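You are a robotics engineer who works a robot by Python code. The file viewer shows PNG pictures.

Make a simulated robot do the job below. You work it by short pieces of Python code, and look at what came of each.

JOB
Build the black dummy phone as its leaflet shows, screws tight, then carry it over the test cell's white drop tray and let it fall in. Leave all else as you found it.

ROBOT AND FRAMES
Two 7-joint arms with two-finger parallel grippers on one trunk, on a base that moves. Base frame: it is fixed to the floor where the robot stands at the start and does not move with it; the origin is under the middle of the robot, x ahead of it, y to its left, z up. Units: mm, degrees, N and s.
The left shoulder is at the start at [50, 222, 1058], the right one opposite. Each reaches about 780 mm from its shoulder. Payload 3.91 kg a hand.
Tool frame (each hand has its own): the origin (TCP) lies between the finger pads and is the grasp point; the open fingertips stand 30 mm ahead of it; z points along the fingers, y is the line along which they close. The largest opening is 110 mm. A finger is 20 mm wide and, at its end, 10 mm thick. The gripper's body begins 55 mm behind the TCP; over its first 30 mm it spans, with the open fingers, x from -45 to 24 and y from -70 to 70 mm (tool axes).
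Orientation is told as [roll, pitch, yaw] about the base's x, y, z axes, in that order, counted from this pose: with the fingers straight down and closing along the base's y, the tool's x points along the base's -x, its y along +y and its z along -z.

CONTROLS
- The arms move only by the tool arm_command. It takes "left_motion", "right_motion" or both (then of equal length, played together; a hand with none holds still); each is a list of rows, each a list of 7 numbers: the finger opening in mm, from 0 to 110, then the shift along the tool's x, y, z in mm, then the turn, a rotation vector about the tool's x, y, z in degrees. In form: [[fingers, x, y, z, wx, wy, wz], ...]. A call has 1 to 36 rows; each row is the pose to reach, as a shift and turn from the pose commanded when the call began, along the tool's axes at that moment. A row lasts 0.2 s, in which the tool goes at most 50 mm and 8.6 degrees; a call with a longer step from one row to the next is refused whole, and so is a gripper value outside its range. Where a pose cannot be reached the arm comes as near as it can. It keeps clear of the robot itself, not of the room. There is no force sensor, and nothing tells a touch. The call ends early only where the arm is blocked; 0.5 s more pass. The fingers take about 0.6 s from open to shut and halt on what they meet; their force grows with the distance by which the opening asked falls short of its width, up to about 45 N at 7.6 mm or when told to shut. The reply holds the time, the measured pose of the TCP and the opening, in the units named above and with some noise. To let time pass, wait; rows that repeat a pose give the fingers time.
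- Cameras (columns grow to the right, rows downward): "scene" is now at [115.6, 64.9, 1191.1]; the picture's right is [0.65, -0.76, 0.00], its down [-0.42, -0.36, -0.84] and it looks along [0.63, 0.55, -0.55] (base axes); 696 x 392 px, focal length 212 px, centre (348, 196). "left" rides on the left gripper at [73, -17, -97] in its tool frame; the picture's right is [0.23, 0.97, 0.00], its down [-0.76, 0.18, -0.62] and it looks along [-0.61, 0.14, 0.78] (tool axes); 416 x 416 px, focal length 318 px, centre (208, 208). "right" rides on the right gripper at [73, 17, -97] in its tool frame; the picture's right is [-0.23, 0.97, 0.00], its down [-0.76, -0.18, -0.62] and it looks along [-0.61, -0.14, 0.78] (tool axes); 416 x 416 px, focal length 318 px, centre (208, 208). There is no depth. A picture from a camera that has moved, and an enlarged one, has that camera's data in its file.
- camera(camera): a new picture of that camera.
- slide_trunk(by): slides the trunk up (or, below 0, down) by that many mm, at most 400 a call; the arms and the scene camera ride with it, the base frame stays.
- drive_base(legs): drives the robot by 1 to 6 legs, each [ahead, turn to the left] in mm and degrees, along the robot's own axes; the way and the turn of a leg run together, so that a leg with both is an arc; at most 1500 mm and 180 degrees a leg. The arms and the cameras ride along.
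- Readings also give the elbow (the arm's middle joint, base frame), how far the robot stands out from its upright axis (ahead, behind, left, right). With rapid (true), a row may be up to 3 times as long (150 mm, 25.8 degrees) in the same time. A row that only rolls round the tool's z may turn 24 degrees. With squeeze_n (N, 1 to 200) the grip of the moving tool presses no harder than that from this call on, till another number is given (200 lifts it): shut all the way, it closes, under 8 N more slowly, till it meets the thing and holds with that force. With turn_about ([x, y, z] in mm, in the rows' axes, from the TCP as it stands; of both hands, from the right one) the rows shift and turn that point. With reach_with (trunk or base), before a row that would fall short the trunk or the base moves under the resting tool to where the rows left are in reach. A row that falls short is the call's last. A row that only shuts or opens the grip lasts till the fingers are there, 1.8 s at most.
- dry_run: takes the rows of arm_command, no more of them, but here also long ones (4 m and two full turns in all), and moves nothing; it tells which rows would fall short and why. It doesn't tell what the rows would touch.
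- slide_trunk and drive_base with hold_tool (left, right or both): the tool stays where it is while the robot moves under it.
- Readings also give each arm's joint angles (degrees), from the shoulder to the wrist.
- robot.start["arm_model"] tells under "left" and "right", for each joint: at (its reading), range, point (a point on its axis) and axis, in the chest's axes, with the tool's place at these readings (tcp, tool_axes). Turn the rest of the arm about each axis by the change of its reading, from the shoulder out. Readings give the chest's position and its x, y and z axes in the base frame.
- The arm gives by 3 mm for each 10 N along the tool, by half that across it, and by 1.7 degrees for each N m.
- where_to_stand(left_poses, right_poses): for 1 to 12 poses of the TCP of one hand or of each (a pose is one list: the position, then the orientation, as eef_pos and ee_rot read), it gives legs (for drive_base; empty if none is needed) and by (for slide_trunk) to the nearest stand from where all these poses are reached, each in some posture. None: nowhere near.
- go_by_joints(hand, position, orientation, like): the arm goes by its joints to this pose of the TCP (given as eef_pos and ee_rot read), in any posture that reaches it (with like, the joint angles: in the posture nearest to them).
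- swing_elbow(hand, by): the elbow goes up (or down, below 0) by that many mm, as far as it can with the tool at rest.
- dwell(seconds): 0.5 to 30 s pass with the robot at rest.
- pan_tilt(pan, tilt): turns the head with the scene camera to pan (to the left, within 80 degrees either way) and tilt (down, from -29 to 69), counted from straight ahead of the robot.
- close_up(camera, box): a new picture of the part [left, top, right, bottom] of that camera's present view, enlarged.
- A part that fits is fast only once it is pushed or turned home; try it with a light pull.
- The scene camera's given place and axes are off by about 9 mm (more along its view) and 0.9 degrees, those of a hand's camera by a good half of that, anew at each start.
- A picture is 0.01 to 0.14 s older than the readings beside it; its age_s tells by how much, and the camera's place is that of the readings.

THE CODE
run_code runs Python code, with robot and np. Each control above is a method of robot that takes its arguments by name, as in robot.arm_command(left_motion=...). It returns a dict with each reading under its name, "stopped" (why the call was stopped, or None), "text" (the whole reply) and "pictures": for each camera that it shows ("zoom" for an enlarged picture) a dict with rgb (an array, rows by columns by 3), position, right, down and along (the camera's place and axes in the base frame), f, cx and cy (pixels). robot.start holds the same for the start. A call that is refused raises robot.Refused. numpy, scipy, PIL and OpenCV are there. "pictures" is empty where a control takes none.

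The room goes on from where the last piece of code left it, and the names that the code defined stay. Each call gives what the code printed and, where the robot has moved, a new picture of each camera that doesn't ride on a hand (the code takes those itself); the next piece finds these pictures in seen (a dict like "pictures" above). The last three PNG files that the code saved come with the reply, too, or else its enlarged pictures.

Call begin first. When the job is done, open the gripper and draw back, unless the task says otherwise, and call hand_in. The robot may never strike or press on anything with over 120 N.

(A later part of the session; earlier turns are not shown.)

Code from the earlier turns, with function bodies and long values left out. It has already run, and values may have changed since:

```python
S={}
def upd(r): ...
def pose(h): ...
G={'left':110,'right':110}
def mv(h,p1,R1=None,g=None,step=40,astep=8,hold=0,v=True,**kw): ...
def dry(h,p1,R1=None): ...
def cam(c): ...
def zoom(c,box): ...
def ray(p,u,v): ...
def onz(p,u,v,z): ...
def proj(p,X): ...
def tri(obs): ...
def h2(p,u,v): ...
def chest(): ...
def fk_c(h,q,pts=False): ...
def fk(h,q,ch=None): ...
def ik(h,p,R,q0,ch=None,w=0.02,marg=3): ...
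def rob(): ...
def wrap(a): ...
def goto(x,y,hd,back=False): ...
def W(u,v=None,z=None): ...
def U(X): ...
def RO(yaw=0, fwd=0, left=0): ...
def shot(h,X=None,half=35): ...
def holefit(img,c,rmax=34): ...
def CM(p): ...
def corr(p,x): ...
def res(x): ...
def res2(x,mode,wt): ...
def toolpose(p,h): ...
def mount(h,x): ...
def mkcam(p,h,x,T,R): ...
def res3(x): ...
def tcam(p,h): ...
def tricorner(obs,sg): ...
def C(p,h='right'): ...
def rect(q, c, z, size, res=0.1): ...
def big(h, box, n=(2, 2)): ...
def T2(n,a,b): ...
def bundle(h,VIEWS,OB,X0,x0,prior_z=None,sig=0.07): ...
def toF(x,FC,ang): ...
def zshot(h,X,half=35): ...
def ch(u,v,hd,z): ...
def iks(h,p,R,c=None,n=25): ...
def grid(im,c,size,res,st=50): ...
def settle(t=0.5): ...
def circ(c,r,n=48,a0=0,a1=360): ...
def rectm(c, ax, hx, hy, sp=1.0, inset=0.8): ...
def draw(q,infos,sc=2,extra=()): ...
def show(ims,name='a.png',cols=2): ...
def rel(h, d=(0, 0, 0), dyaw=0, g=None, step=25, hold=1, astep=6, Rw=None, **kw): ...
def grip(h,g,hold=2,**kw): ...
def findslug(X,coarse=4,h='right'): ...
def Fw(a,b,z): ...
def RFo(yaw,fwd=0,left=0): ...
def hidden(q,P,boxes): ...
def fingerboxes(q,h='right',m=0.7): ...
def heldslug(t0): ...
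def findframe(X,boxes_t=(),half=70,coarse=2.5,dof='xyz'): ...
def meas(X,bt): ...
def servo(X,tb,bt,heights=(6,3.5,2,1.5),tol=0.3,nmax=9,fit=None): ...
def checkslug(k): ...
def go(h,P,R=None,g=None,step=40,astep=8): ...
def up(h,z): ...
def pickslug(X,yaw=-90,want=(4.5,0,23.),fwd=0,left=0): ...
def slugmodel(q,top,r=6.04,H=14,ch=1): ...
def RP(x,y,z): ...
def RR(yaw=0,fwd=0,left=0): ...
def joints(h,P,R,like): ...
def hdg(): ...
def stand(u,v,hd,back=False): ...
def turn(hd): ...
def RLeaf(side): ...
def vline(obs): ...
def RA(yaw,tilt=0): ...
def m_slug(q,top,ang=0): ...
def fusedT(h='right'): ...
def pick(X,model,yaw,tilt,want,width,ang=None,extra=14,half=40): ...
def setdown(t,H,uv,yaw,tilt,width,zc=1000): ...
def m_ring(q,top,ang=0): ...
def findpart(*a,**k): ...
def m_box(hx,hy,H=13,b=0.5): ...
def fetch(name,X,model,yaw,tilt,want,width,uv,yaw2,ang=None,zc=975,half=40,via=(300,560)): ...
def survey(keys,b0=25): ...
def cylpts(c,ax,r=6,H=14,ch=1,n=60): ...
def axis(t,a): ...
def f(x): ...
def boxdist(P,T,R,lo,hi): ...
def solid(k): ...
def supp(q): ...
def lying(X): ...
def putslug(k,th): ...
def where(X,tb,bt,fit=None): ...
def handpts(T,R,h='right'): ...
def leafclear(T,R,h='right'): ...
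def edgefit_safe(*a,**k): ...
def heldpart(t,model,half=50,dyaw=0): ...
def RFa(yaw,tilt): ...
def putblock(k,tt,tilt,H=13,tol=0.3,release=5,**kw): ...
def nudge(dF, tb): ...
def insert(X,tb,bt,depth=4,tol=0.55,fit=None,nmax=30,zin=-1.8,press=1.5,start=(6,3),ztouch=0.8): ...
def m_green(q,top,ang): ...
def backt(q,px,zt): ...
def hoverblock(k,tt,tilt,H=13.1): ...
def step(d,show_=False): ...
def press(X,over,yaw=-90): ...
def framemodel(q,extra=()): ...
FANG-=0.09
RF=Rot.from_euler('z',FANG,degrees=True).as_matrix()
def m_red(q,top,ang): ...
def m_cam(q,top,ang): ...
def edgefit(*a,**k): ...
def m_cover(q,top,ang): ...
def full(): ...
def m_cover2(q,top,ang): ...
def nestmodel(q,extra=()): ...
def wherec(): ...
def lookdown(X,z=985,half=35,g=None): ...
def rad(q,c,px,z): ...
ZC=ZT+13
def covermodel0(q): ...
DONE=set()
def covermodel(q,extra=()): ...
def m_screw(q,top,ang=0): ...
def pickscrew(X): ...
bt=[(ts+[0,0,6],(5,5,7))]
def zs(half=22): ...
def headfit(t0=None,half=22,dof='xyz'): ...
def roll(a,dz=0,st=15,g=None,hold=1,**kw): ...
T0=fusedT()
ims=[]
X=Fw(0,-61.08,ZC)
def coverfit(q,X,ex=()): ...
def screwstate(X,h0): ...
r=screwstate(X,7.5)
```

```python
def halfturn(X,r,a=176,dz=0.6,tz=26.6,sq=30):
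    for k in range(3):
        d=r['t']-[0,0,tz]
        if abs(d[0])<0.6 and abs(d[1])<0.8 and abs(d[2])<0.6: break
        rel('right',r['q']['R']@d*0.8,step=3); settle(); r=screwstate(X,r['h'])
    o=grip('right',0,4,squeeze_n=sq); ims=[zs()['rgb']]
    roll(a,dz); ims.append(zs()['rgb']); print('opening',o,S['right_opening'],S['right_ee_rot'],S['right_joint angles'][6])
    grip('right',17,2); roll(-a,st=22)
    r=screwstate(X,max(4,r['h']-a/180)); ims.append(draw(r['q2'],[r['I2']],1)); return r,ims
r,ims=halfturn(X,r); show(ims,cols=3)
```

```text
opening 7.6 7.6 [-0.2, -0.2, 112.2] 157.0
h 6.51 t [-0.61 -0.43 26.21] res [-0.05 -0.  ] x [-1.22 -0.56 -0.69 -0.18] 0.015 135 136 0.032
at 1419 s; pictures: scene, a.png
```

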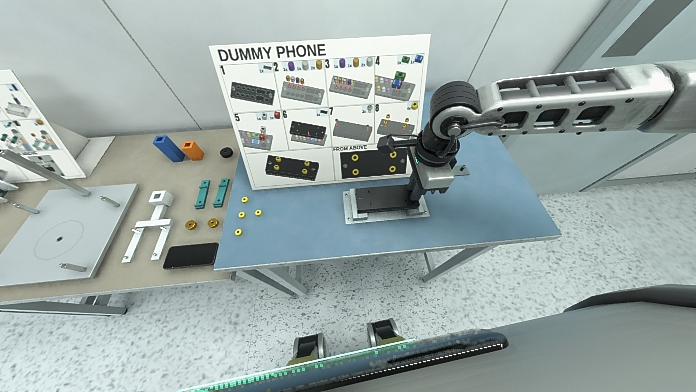

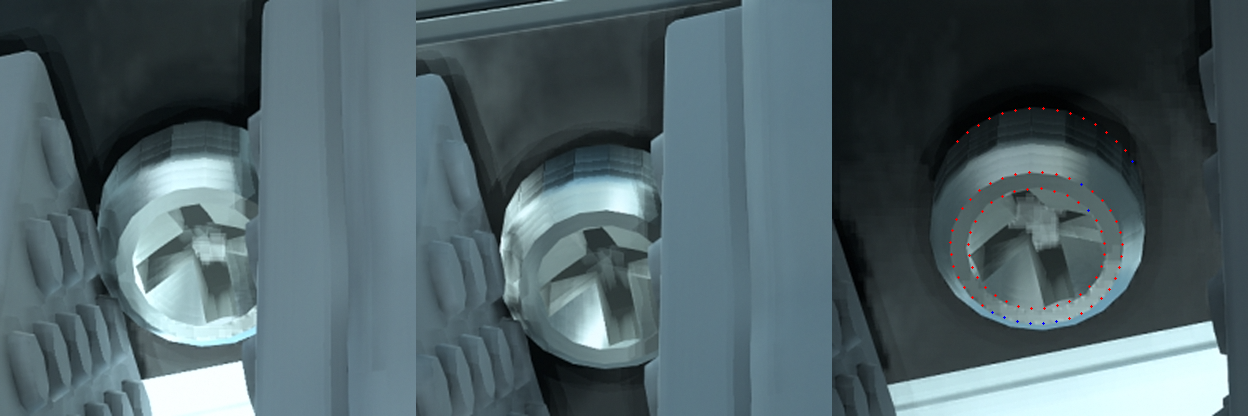

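```python
allims=[]
for k in range(3):
    r,ims=halfturn(X,r,dz=0.45); allims+=ims
show(allims,cols=3)
```

```text
h 6.55 t [-0.65 -0.35 26.12] res [-0.05 -0.  ] x [-1.18 -0.52 -0.71 -0.17] 0.018 136 136 0.025
h 6.50 t [-0.06 -0.27 26.63] res [-0.03 -0.  ] x [-1.38 -0.86 -0.06 -0.16] 0.014 136 138 0.023
opening 7.6 7.6 [-0.1, -0.3, 111.9] 157.3
h 6.13 t [ 0.36  0.41 26.55] res [0.02 0.  ] x [-1.23 -0.27 -0.38 -0.07] 0.012 132 150 0.034
opening 7.8 7.8 [0.0, -0.4, 111.8] 157.2
h 5.69 t [ 0.66  0.43 25.84] res [0.01 0.  ] x [-1.56 -1.36 -0.79  0.01] 0.012 148 148 0.032
h 5.74 t [-0.24  0.44 27.7 ] res [-0.02 -0.  ] x [-1.18 -1.32 -0.48 -0.09] 0.014 141 141 0.02
h 5.73 t [-0.05 -0.12 26.13] res [-0.04 -0.  ] x [-0.57 -0.56  0.04 -0.05] 0.018 135 135 0.02
opening 7.9 7.9 [0.0, -0.3, 112.2] 156.8
h 5.34 t [ 0.04 -0.3  26.02] res [0. 0.] x [-0.56 -0.5   0.33  0.08] 0.015 145 145 0.035
at 1447 s; pictures: scene, a.png
```

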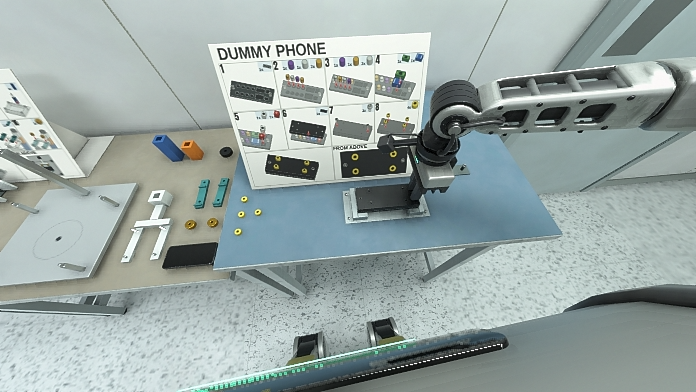

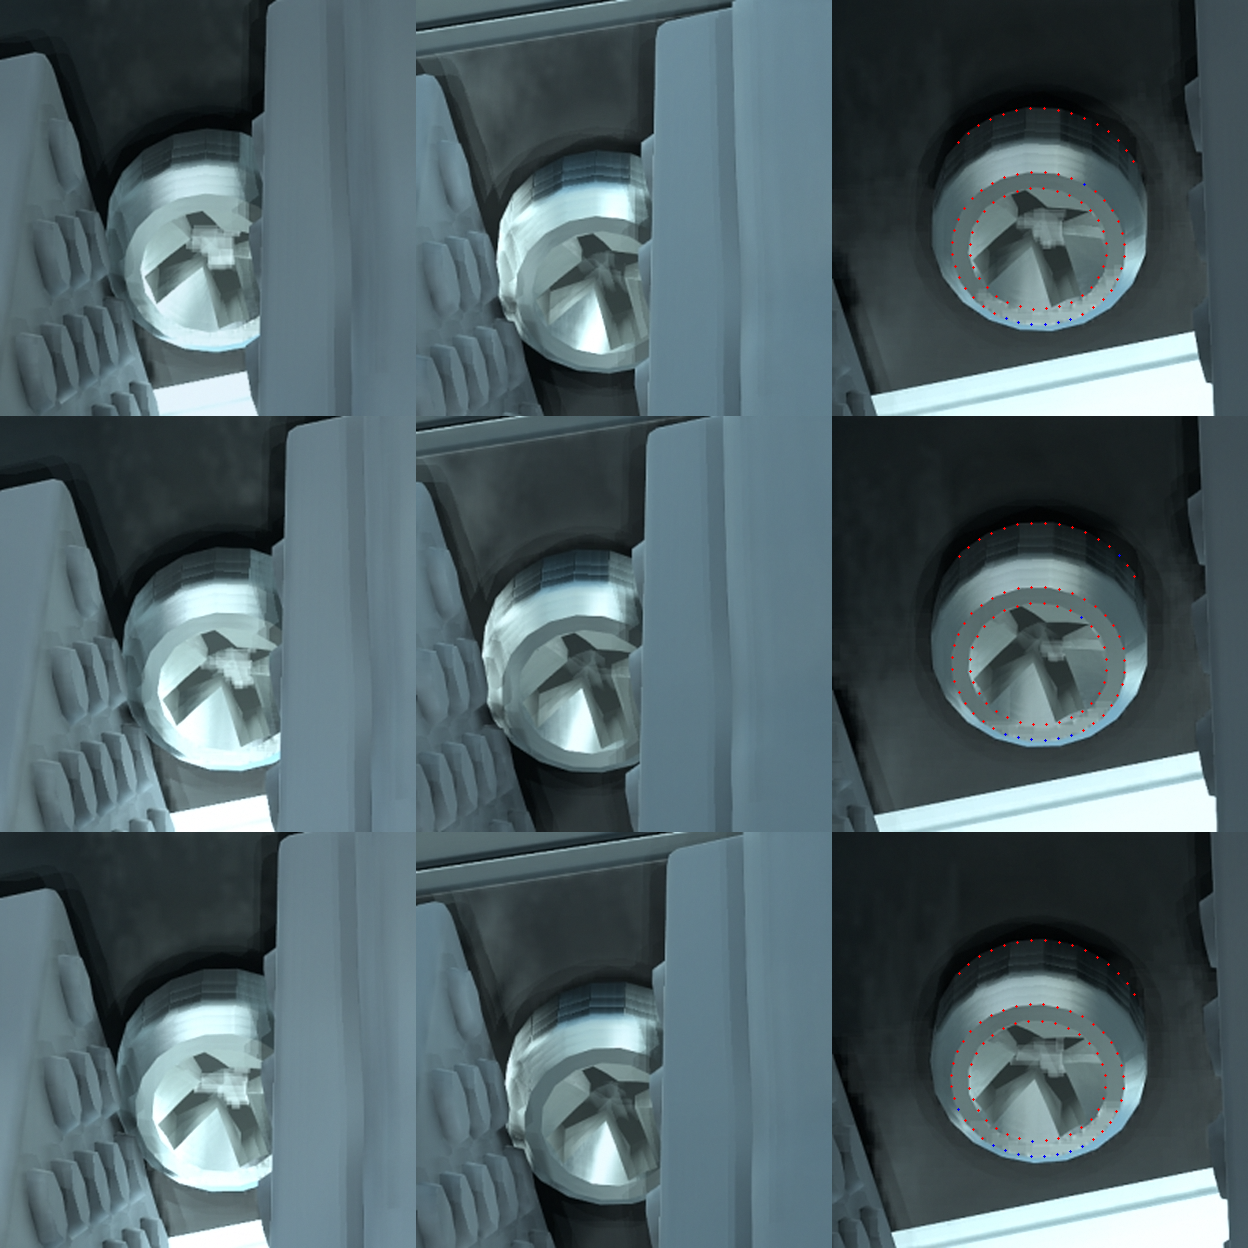

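```python
allims=[]
for k in range(2):
    r,ims=halfturn(X,r,dz=0.2,tz=26.7); allims+=ims
show(allims,cols=3)
```

```text
h 5.37 t [-0.06  0.72 27.05] res [-0. -0.] x [-0.52 -0.46  0.19  0.03] 0.014 148 148 0.024
opening 7.1 7.4 [-0.3, -0.6, 111.9] 157.3
h 4.93 t [-0.31 -0.38 26.71] res [-0.01 -0.  ] x [-1.04 -0.28 -0.22 -0.03] 0.017 143 143 0.036
opening 7.5 7.5 [0.0, -0.2, 112.1] 156.6
h 4.60 t [ 0.3  -0.19 26.98] res [-0.02 -0.  ] x [-0.94  0.24 -0.11 -0.06] 0.018 144 145 0.037
at 1465 s; pictures: scene, a.png
```

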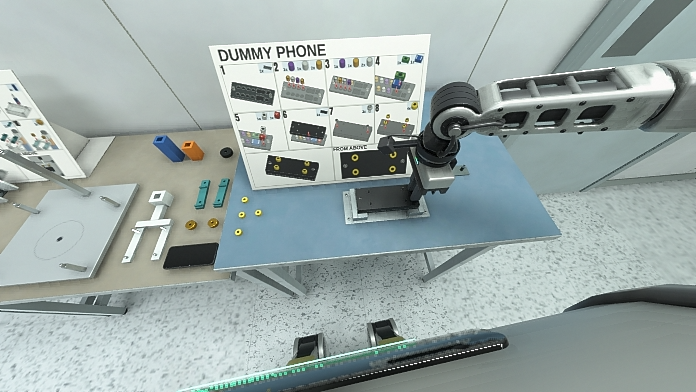

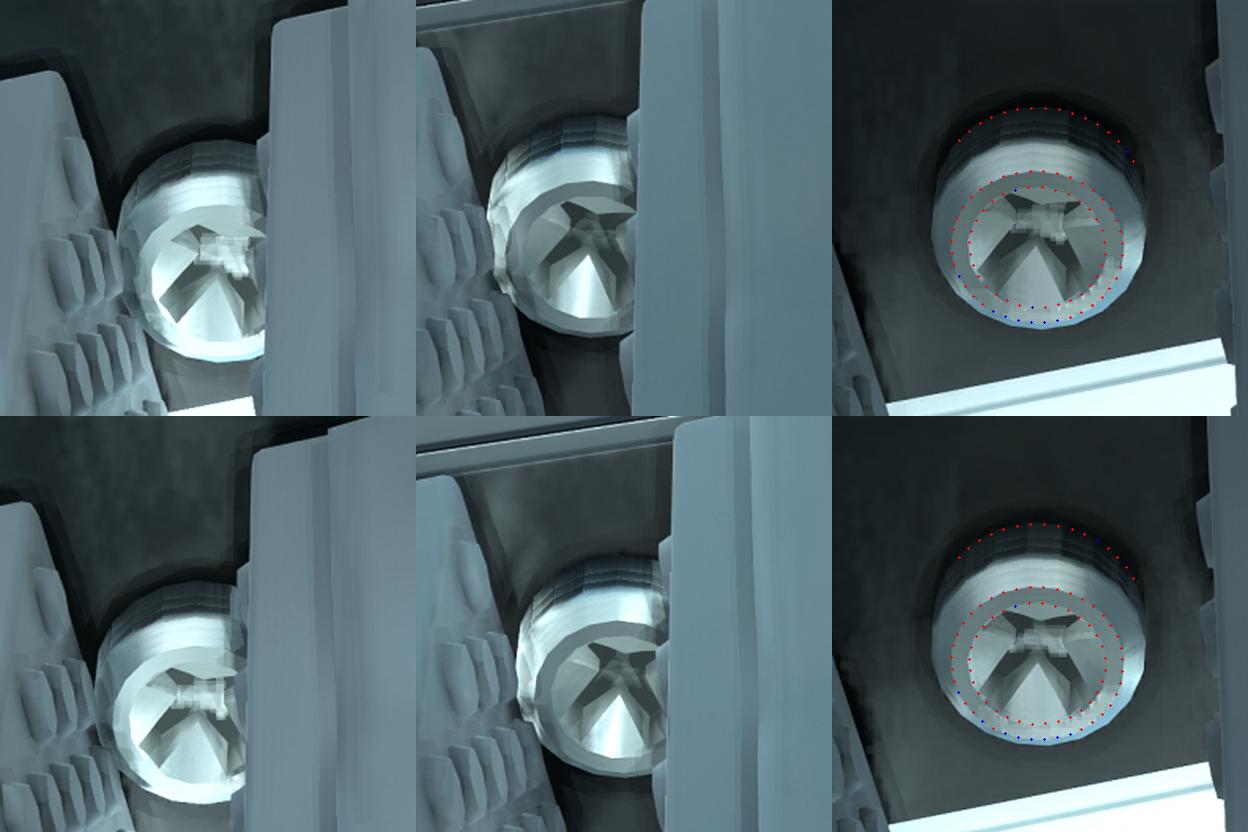

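```python
r,ims=halfturn(X,r,dz=0.1,tz=26.8); show(ims,cols=3)
```

```text
opening 7.2 7.2 [0.1, -0.4, 111.9] 157.1
h 4.21 t [ 0.01  0.16 27.84] res [0.01 0.  ] x [-0.69 -0.56 -0.38 -0.08] 0.013 145 145 0.027
at 1473 s; pictures: scene, a.png
```

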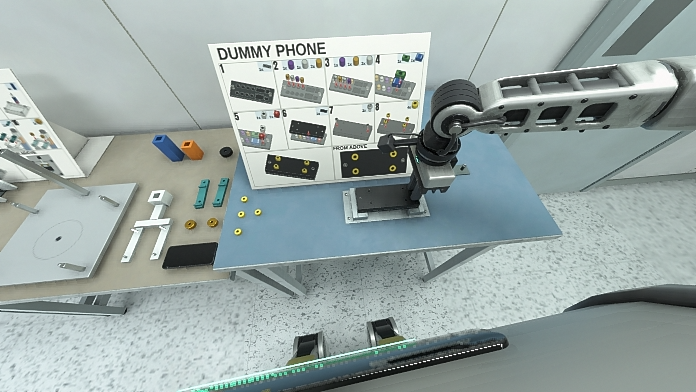

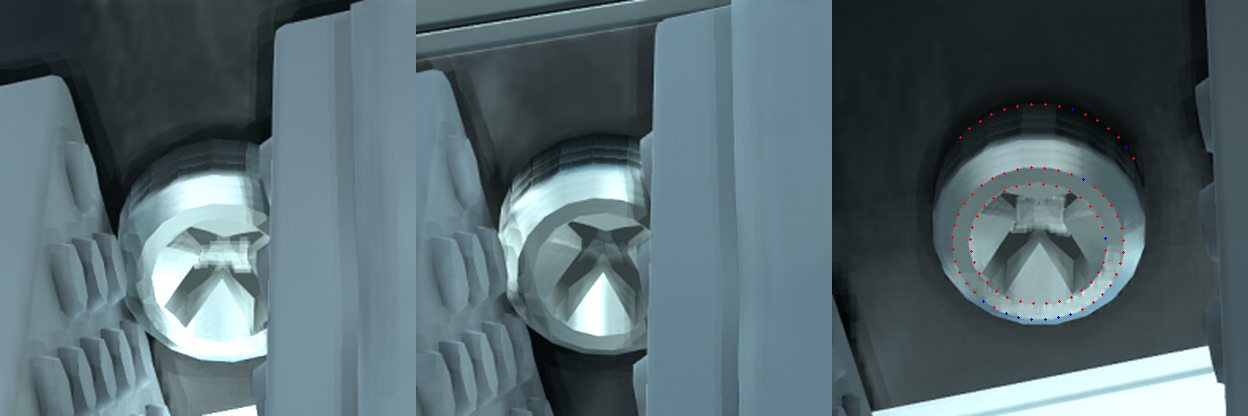

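```python
def centre(X,r,tz=26.8):
    for k in range(4):
        d=r['t']-[0,0,tz]
        if abs(d[0])<0.6 and abs(d[1])<0.8 and abs(d[2])<0.5: break
        rel('right',r['q']['R']@d*0.8,step=3); settle(); r=screwstate(X,r['h'])
    return r
r=centre(X,r,26.7)
o=grip('right',0,4,squeeze_n=30); ims=[zs(16)['rgb']]
for k in range(6):
    roll(29,0,st=10); ims.append(zs(16)['rgb']); print(S['right_opening'],S['right_ee_rot'])
grip('right',17,2); roll(-174,st=22); r=screwstate(X,4.0); ims.append(draw(r['q2'],[r['I2']],1))
show(ims,cols=4)
```

```text
h 4.25 t [-0.01  0.21 26.71] res [0.01 0.  ] x [-0.32 -1.   -0.57 -0.09] 0.015 145 145 0.028
7.7 [-0.1, 0.3, -101.0]
7.6 [-0.1, 0.5, -129.7]
7.6 [-0.2, 0.2, -159.0]
7.3 [-0.1, -0.1, 172.4]
7.4 [0.0, 0.1, 143.1]
7.4 [0.2, -0.2, 114.1]
h 4.13 t [ 1.88  0.34 26.39] res [0.01 0.  ] x [-0.85  0.64 -0.32 -0.18] 0.02 145 145 0.026
at 1488 s; pictures: scene, a.png
```

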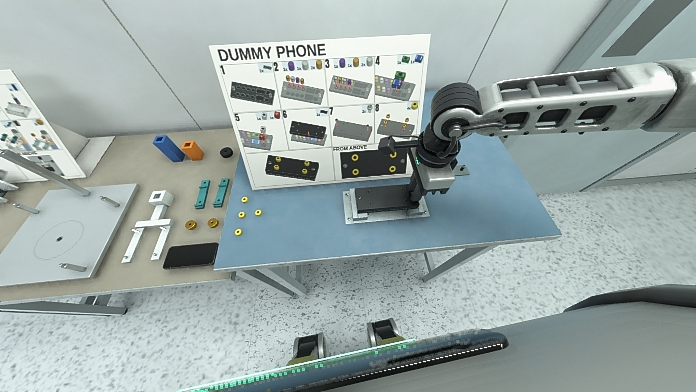

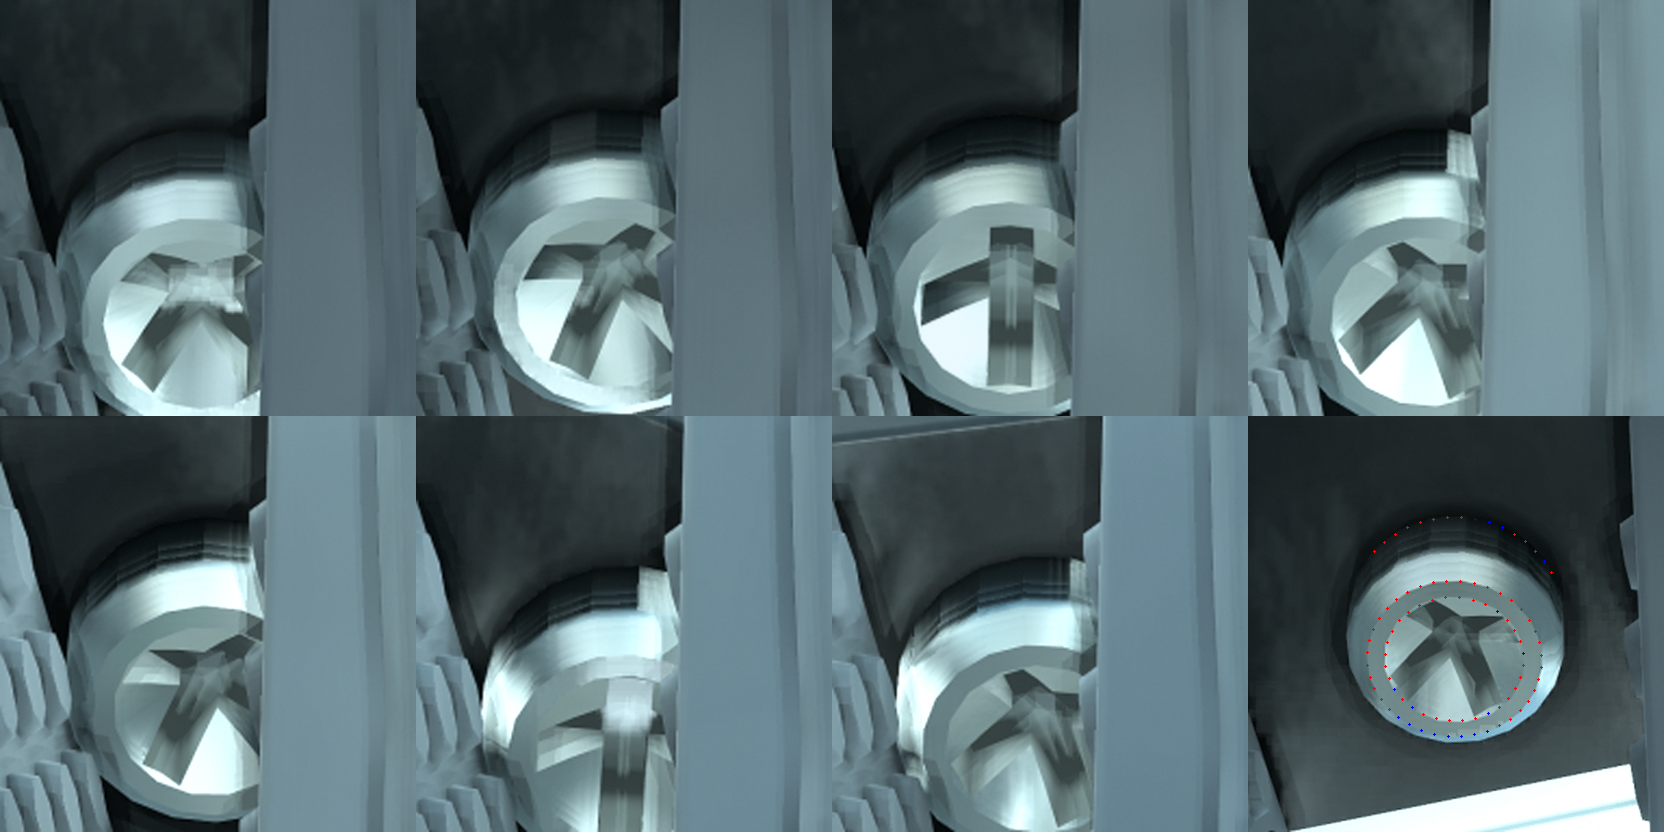

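```python
DONE.add(-61.08); r1=r
up('right',1000)
X2=Fw(0,61.08,ZC)
ts,ims,q=pickscrew(W(188.1,171.1,882.5)); show(ims)
```

```text
part [188.28 169.98 882.85] None tool [-3.35  2.39 48.84] 0.021 88 / 88
  part [188.28 169.48 882.46] None tool [ 0.14 -0.4  34.38] 0.015 81 / 88
  part [188.84 170.38 882.53] None tool [ 1.12 -0.32 25.4 ] 0.025 80 / 88
  part [188.07 170.27 882.57] None tool [ 0.08  0.54 26.5 ] 0.025 75 / 88
opening 7.7
held [ 0.12  0.1  26.5 ] 0.026 44 50 7.7
at 1501 s; pictures: scene, a.png
```

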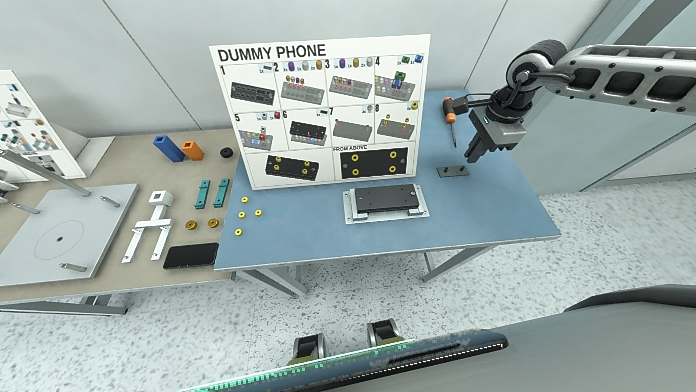

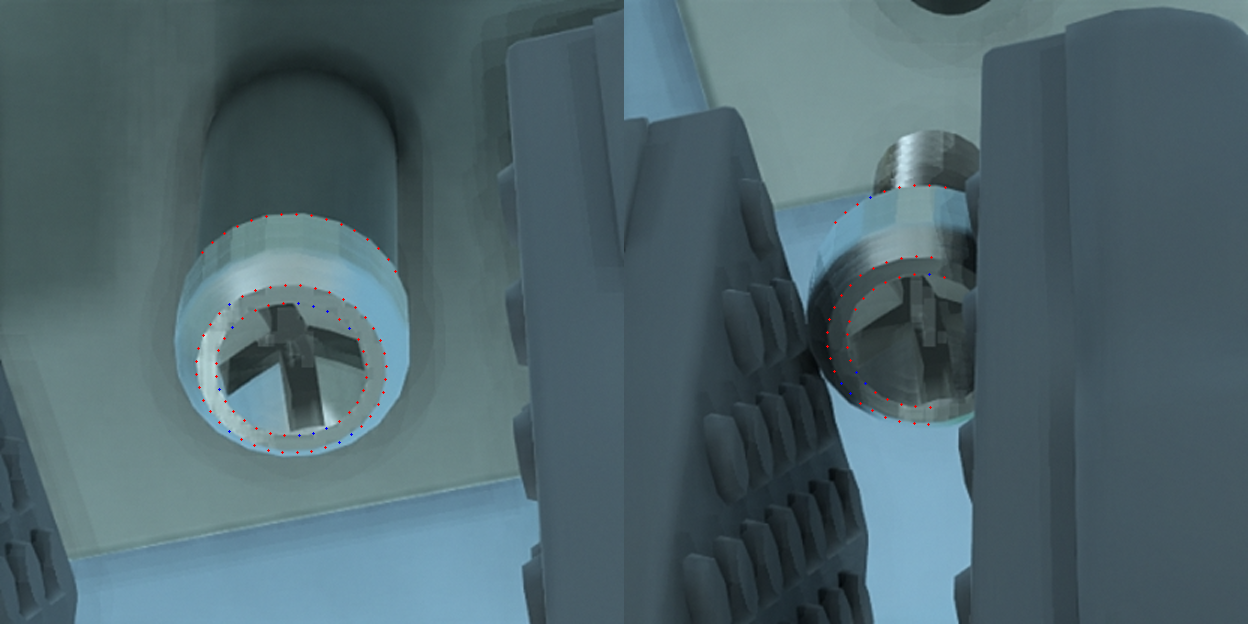

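```python
ts=np.array([ts[0],0.05,ts[2]]); tb=ts+[0,0,13]
print(bt)
up('right',990)
R=RFo(-90); go('right',W(115,300,990),R); go('right',X2+[0,0,40]-R@tb,R); go('right',X2+[0,0,12]-R@tb,R,step=15)
cur=(X2,tb,bt,covermodel)
e,q,I=where(*cur); print(e,I['rms'],I['n'],I['of'],I['x'],S['right_joint angles'])
show([draw(q,[I],1.0)],'a.png',1)
```

```text
[(array([-0.25,  0.04, 32.44]), (5, 5, 7))]
[ 1.57  6.32 13.11] 9 0 55 [ 2.41 -4.88 -0.19  0.  ] [78.9, 32.2, -97.6, 113.2, -104.1, 81.4, -3.0]
at 1507 s; pictures: scene, a.png
```

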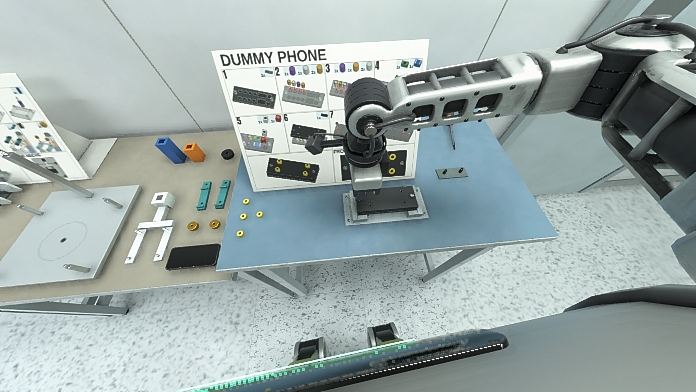

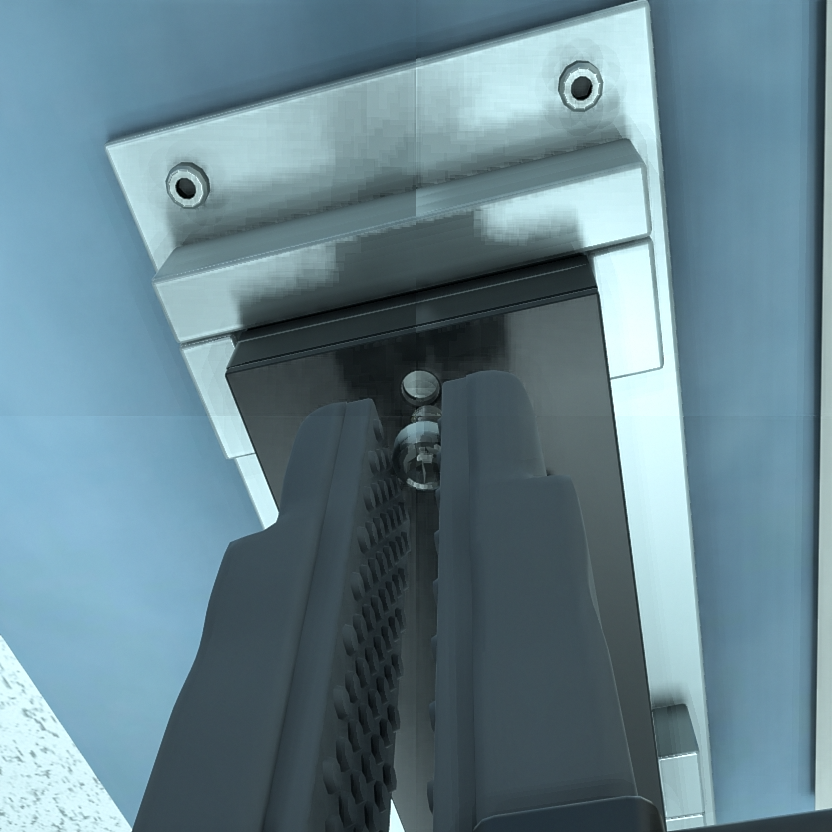

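```python
_cm0=covermodel
def covermodel2(q,extra=()):
    P,N,pl=_cm0(q,extra); B=fingerboxes(q)+list(extra); Ps=[P];Ns=[N];pls=[pl]
    for sg in (1,-1):
        n=RF@np.array([0,sg,0.]); c=Fw(0,sg*70,ZC); d=q['position']-c
        if d@n/d[2]>0.02:
            a=np.arange(-26,26.1,2); P1=np.array([Fw(x,sg*70,ZC-3) for x in a]); N1=np.tile(n,(len(a),1)); k=~hidden(q,P1,B); Ps.append(P1[k]);Ns.append(N1[k]);pls.append(np.zeros(k.sum()))
    return np.concatenate(Ps),np.concatenate(Ns),np.concatenate(pls)
ex=[(q['T']+q['R']@np.array(c,float),q['R'],hs) for c,hs in bt]
P,N,pl=covermodel2(q,ex)
import cv2
im=cv2.resize(q['rgb'],None,fx=2,fy=2,interpolation=cv2.INTER_CUBIC).copy()
for a in proj(q,P): cv2.circle(im,(int(a[0]*2),int(a[1]*2)),2,(255,0,0),-1)
for a in proj(q,np.array([Fw(x,70,ZC) for x in np.arange(-29,29.1,2)])): cv2.circle(im,(int(a[0]*2),int(a[1]*2)),2,(0,255,0),-1)
show([im[440:1140,400:1400]],'a.png',1)
```

```text
at 1507 s; pictures: a.png
```

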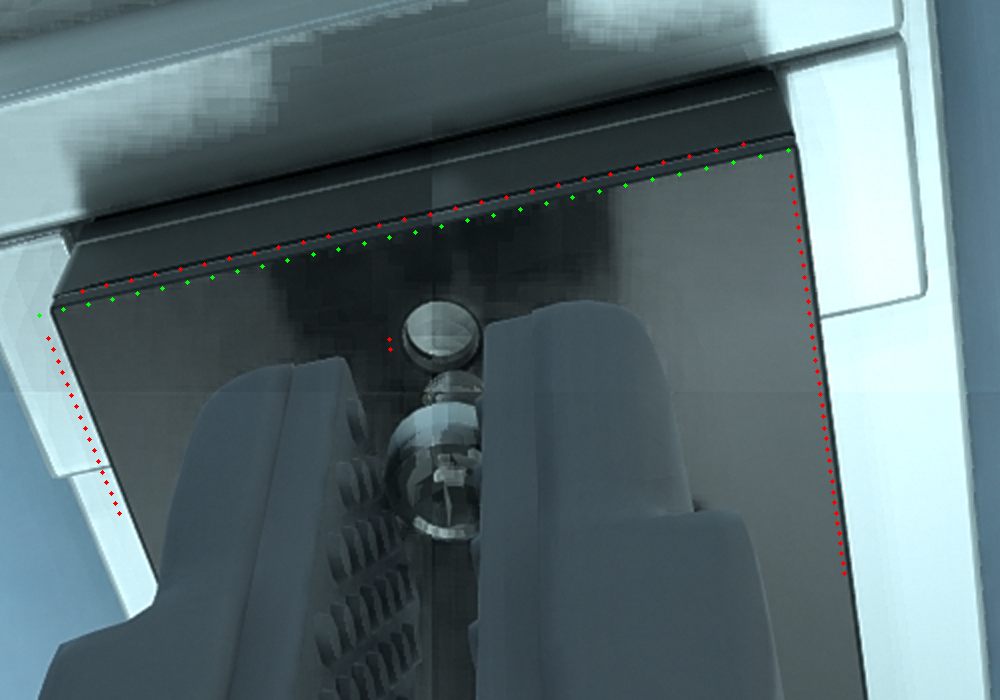

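```python
rel('right',[0,0,8],step=8); roll(-150,st=15); go('right',X2+[0,0,12]-RFo(60)@tb,RFo(60),step=15)
def where(X,tb,bt,fit=None):
    c=proj(C(shot('right')),X); hw=140; c=np.clip(c,hw,416-hw); q=C(big('right',[c[0]-hw,0,c[0]+hw,2*hw],(2,2)))
    ex=[(q['T']+q['R']@np.array(c,float),q['R'],hs) for c,hs in bt]
    x,I=coverfit(q,X,ex)
    I['x']=x; I['yaw']=np.degrees(np.arctan2(-q['R'][0,1],q['R'][1,1]))-(FANG+x[3])
    if np.abs(x[:3]).max()>4: I['rms']=9
    return (q['T']+q['R']@tb-x[:3]-X)@RF,q,I
e,q,I=where(*cur); print(e,I['rms'],I['n'],I['of'],I['x'],S['right_joint angles'])
show([draw(q,[I],1.0)],'a.png',1)
```

```text
[ 1.63  0.51 13.59] 0.021 93 95 [-0.88 -0.38 -0.42 -0.23] [86.8, 31.2, -105.7, 113.6, -99.8, 74.9, -151.4]
at 1512 s; pictures: scene, a.png
```

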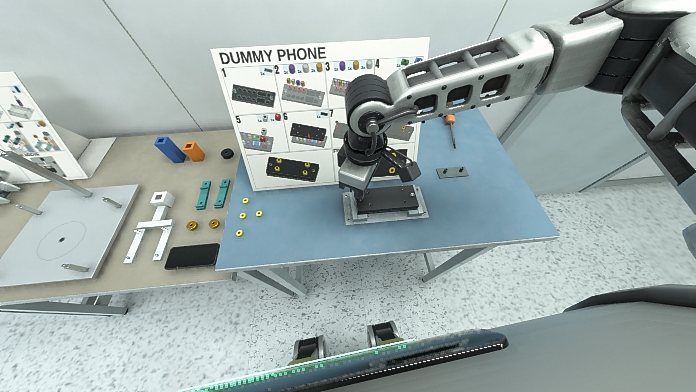

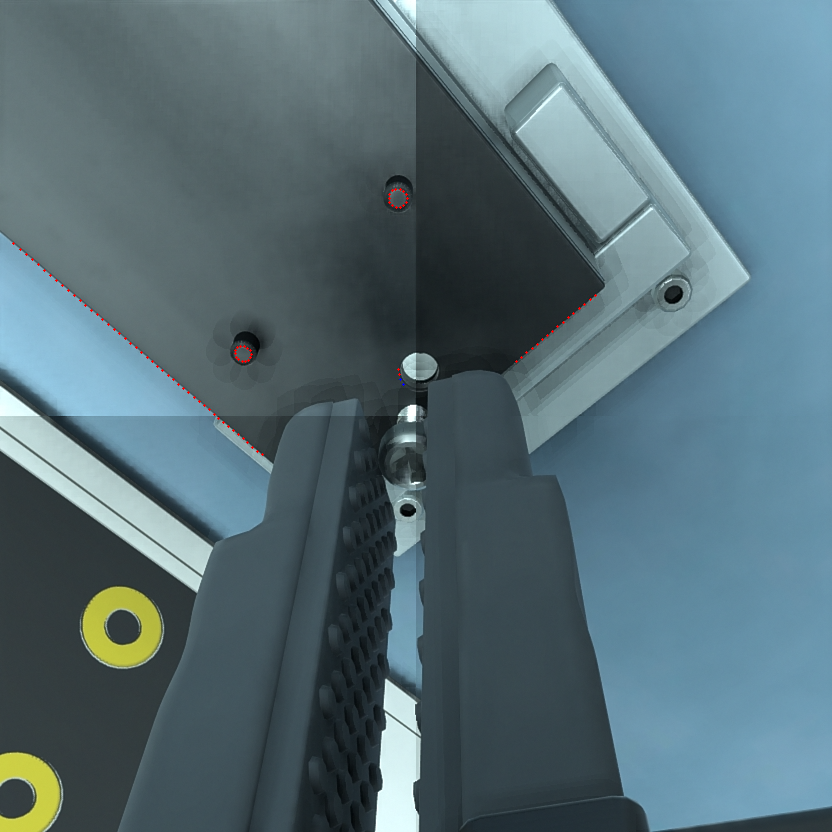

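```python
t,q2,I2=headfit(dof='xy'); print(t,I2['rms'],I2['n'])
ts=t.copy(); tb=ts+[0,0,13]; cur=(X2,tb,bt,covermodel)
e,q,I=step([-e[0],-e[1],6-e[2]])
e,q,I=step([-0.7*e[0],-0.7*e[1],3-e[2]])
e,q,I=step([-0.6*e[0],-0.6*e[1],-1.1])
show([draw(q,[I],0.8),cv2.resize(zs()['rgb'],(666,666))])
```

```text
[ 0.11  0.09 26.5 ] 0.026 45
[-1.63 -0.51 -7.59] -> [-0.57 -1.5   5.25] 0.026 83 yaw 60.24
[ 0.4   1.05 -2.25] -> [-0.5  -0.52  3.29] 0.028 81 yaw 60.21
[ 0.3   0.31 -1.1 ] -> [-0.5  -0.49  2.22] 0.025 81 yaw 60.19
at 1515 s; pictures: scene, a.png
```

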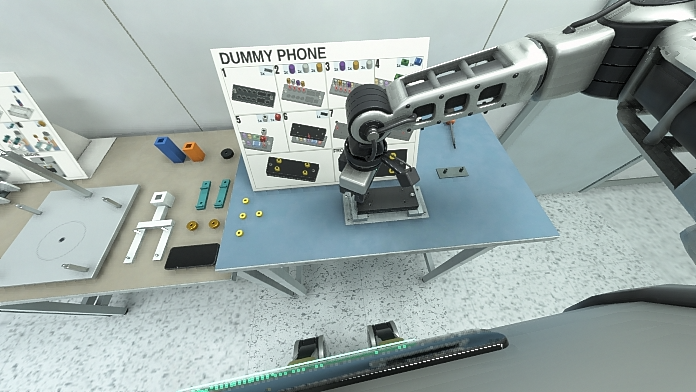

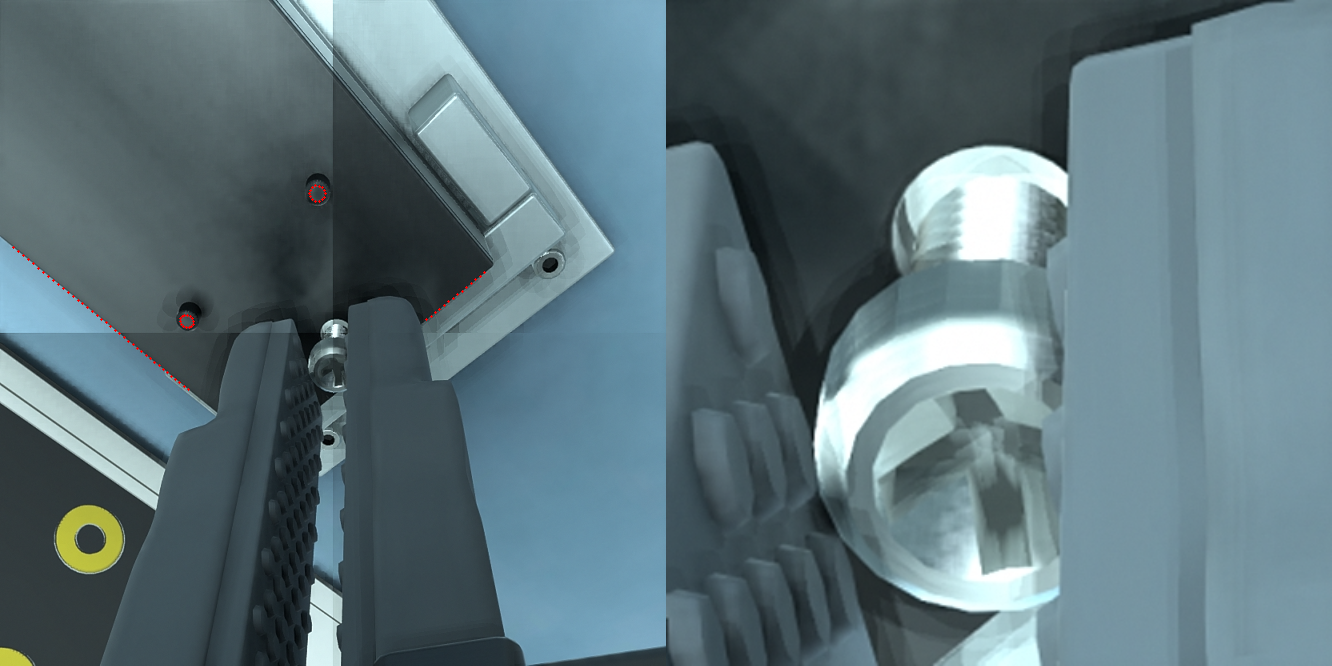

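```python
ims=[]; lag=0
for k in range(10):
    z0=e[2]; e,q,I=step([-0.35*e[0],-0.35*e[1],-1.05]); assert I['rms']<0.1
    lag=max(0,lag+1.05+(e[2]-z0))
    if lag>1.6: break
print('lag',lag); t,q2,I2=headfit(dof='xy'); print(t,I2['rms'])
show([draw(q,[I],0.8),draw(q2,[I2],1.6)])
```

```text
[ 0.17  0.17 -1.05] -> [-0.42  0.54  0.14] 0.024 80 yaw 60.21
[ 0.15 -0.19 -1.05] -> [-0.43  0.53 -0.9 ] 0.026 79 yaw 60.16
[ 0.15 -0.18 -1.05] -> [-0.3   0.12 -1.28] 0.02 78 yaw 60.16
[ 0.1  -0.04 -1.05] -> [ 0.01 -0.16 -2.77] 0.018 77 yaw 60.02
[-0.    0.06 -1.05] -> [ 0.03 -0.22 -3.85] 0.022 75 yaw 60.02
[-0.01  0.08 -1.05] -> [-0.48 -0.37 -4.36] 0.05 73 yaw 60.23
[ 0.17  0.13 -1.05] -> [-0.37 -0.3  -4.66] 0.025 74 yaw 60.59
[ 0.13  0.1  -1.05] -> [-0.34 -0.27 -4.72] 0.021 72 yaw 60.64
lag 2.4967879969588926
[ 0.09  0.09 26.5 ] 0.027
at 1524 s; pictures: scene, a.png
```

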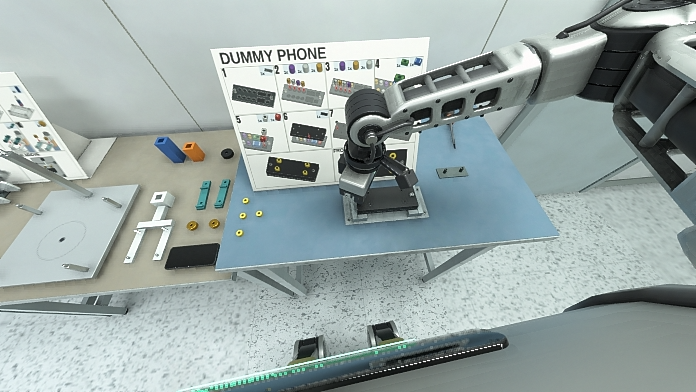

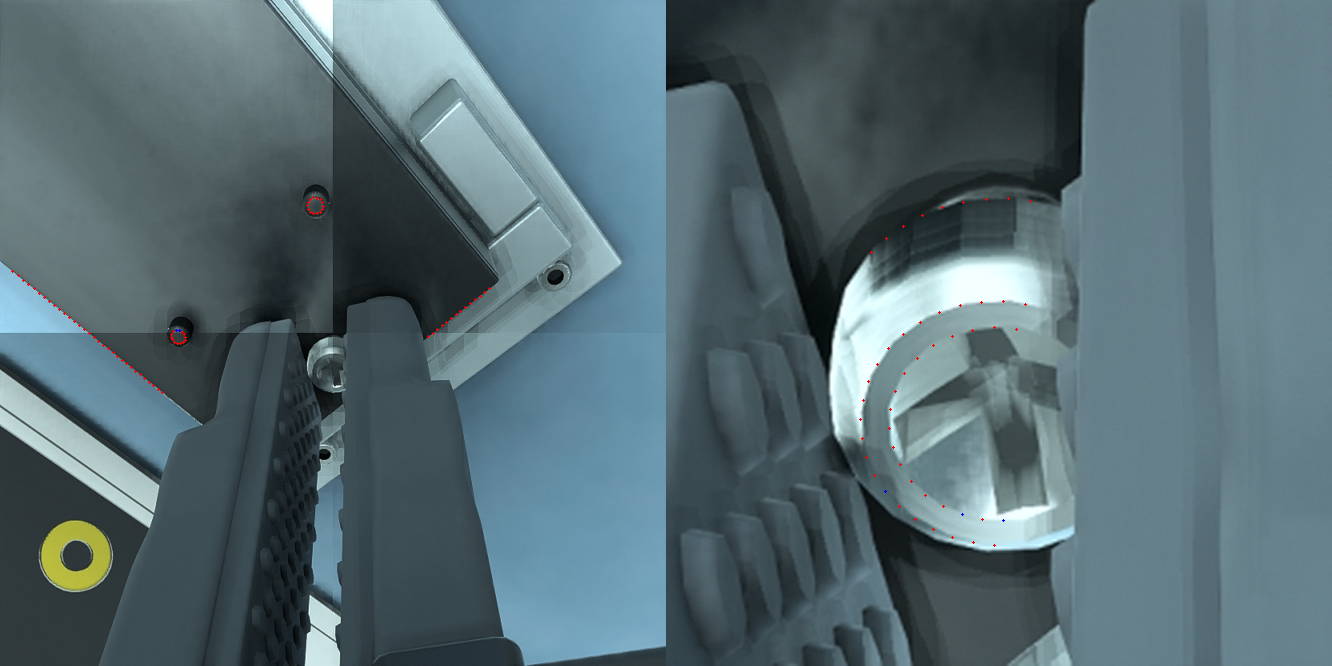

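```python
def bigturn(X,r=None,a=290,dz=0.6,tz=26.6,sq=30,h=None):
    if r is not None: r=centre(X,r,tz); grip('right',0,4,squeeze_n=sq); h=r['h']
    ims=[zs()['rgb']]
    roll(a/2,dz/2); roll(a/2,dz/2); ims.append(zs()['rgb']); print('opening',S['right_opening'],S['right_ee_rot'],S['right_joint angles'][6])
    grip('right',17,2); roll(-a/2,st=22,hold=0); roll(-a/2,st=22)
    r=screwstate(X,max(4.1,h-a/360*0.8)); ims.append(draw(r['q2'],[r['I2']],1)); return r,ims
r,ims=bigturn(X2,None,dz=0,h=8.0); show(ims,cols=3)
```

```text
opening 7.7 [-0.3, -0.2, 148.5] 131.8
h 6.79 t [ 0.62  0.4  25.65] res [-0.04  0.02] x [-0.29  0.17 -0.14 -0.15] 0.022 79 81 0.022
at 1535 s; pictures: scene, a.png
```

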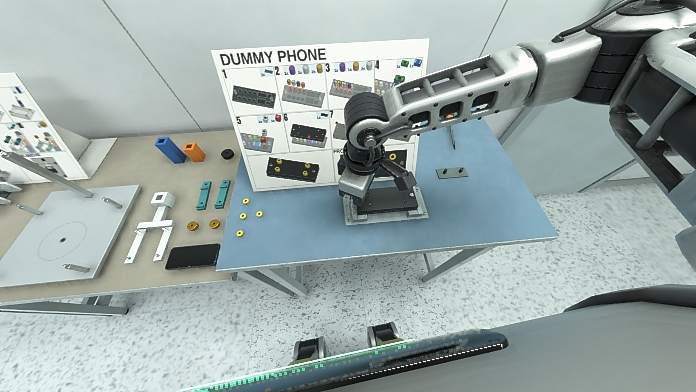

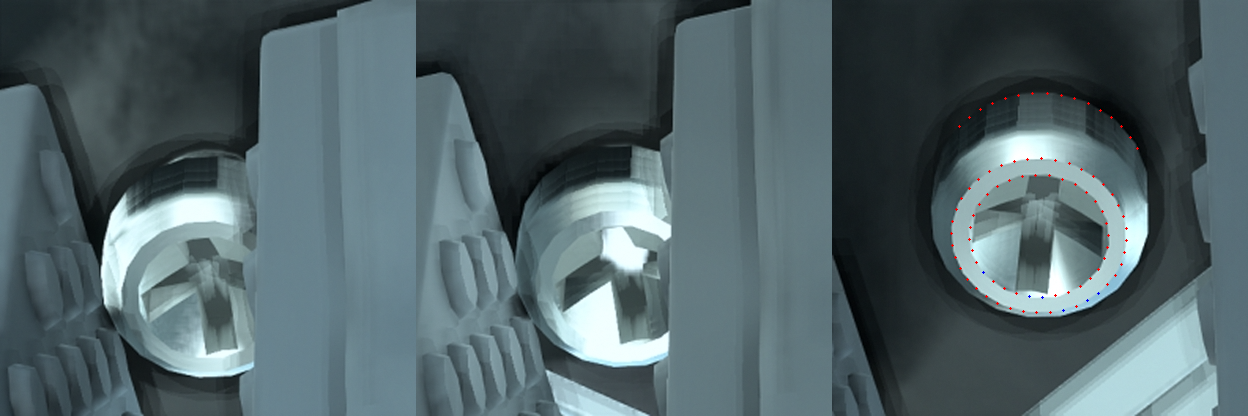

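```python
allims=[]
for k in range(3):
    r,ims=bigturn(X2,r,dz=0.5); allims+=ims
show(allims,cols=3)
```

```text
h 6.76 t [ 0.64  0.37 26.72] res [-0.03  0.01] x [ 0.47  0.16  0.21 -0.1 ] 0.02 84 84 0.017
h 6.77 t [ 0.16 -0.53 26.7 ] res [-0.03  0.01] x [-0.54  1.45  0.25 -0.12] 0.017 81 83 0.018
opening 7.4 [-0.3, 0.1, 148.7] 131.8
h 6.12 t [ 0.02 -0.75 26.9 ] res [-0.01  0.01] x [ 0.18 -0.05 -0.51 -0.4 ] 0.021 81 81 0.022
opening 7.5 [-0.3, 0.2, 148.5] 132.4
h 5.45 t [ 0.25  0.52 26.92] res [-0.02  0.01] x [-1.43  0.   -0.78 -0.33] 0.02 80 80 0.023
opening 7.3 [-0.4, 0.0, 148.4] 132.2
h 4.81 t [ 0.11 -1.05 27.52] res [-0.02  0.01] x [-0.12 -0.29  0.61 -0.52] 0.023 80 80 0.02
at 1576 s; pictures: scene, a.png
```

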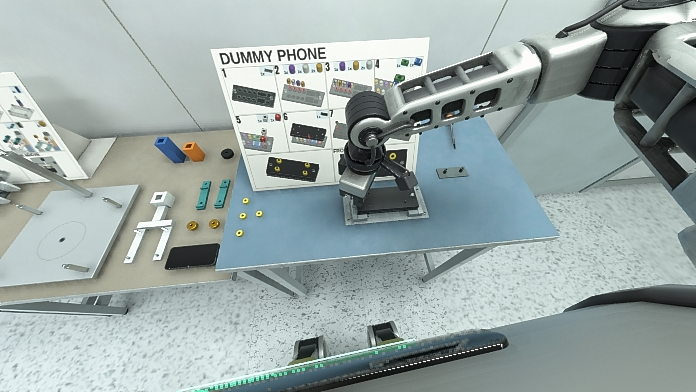

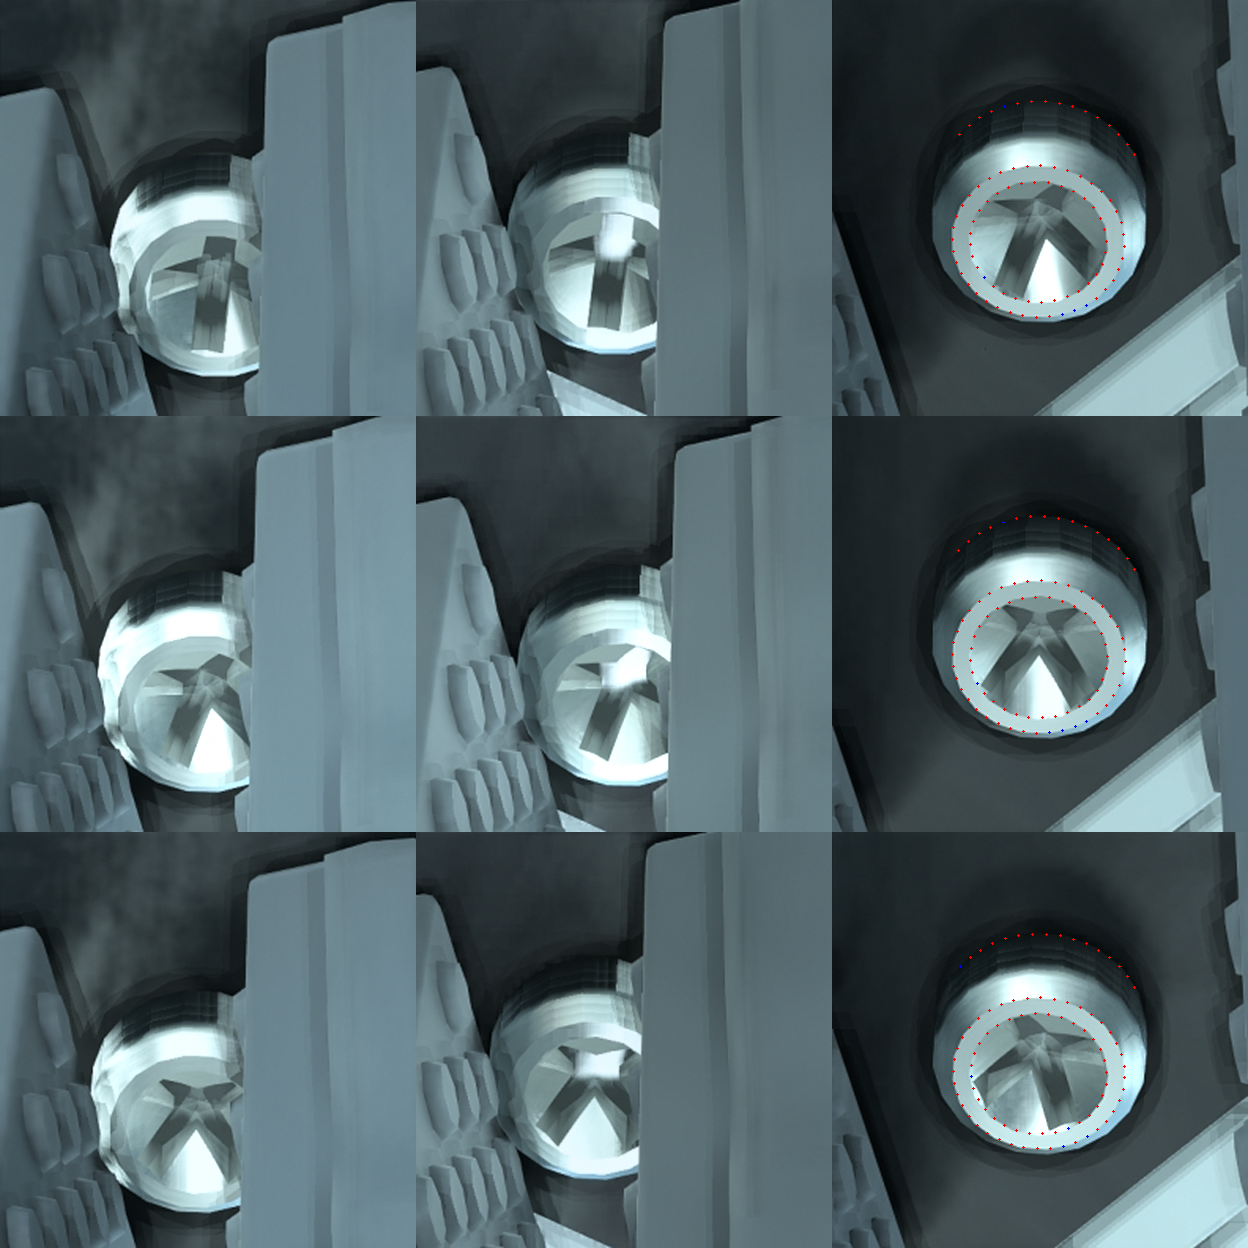

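```python
r,ims=bigturn(X2,r,dz=0.2,tz=26.8); show(ims,cols=3)
```

```text
h 4.79 t [ 0.51 -0.17 26.52] res [-0.02  0.01] x [-0.95  0.64 -0.6  -0.57] 0.022 79 79 0.014
opening 7.6 [-0.2, -0.1, 148.5] 132.0
h 4.24 t [-0.13  0.78 27.98] res [ 0. -0.] x [-1.91 -0.27 -0.96 -0.34] 0.026 80 80 0.024
at 1590 s; pictures: scene, a.png
```

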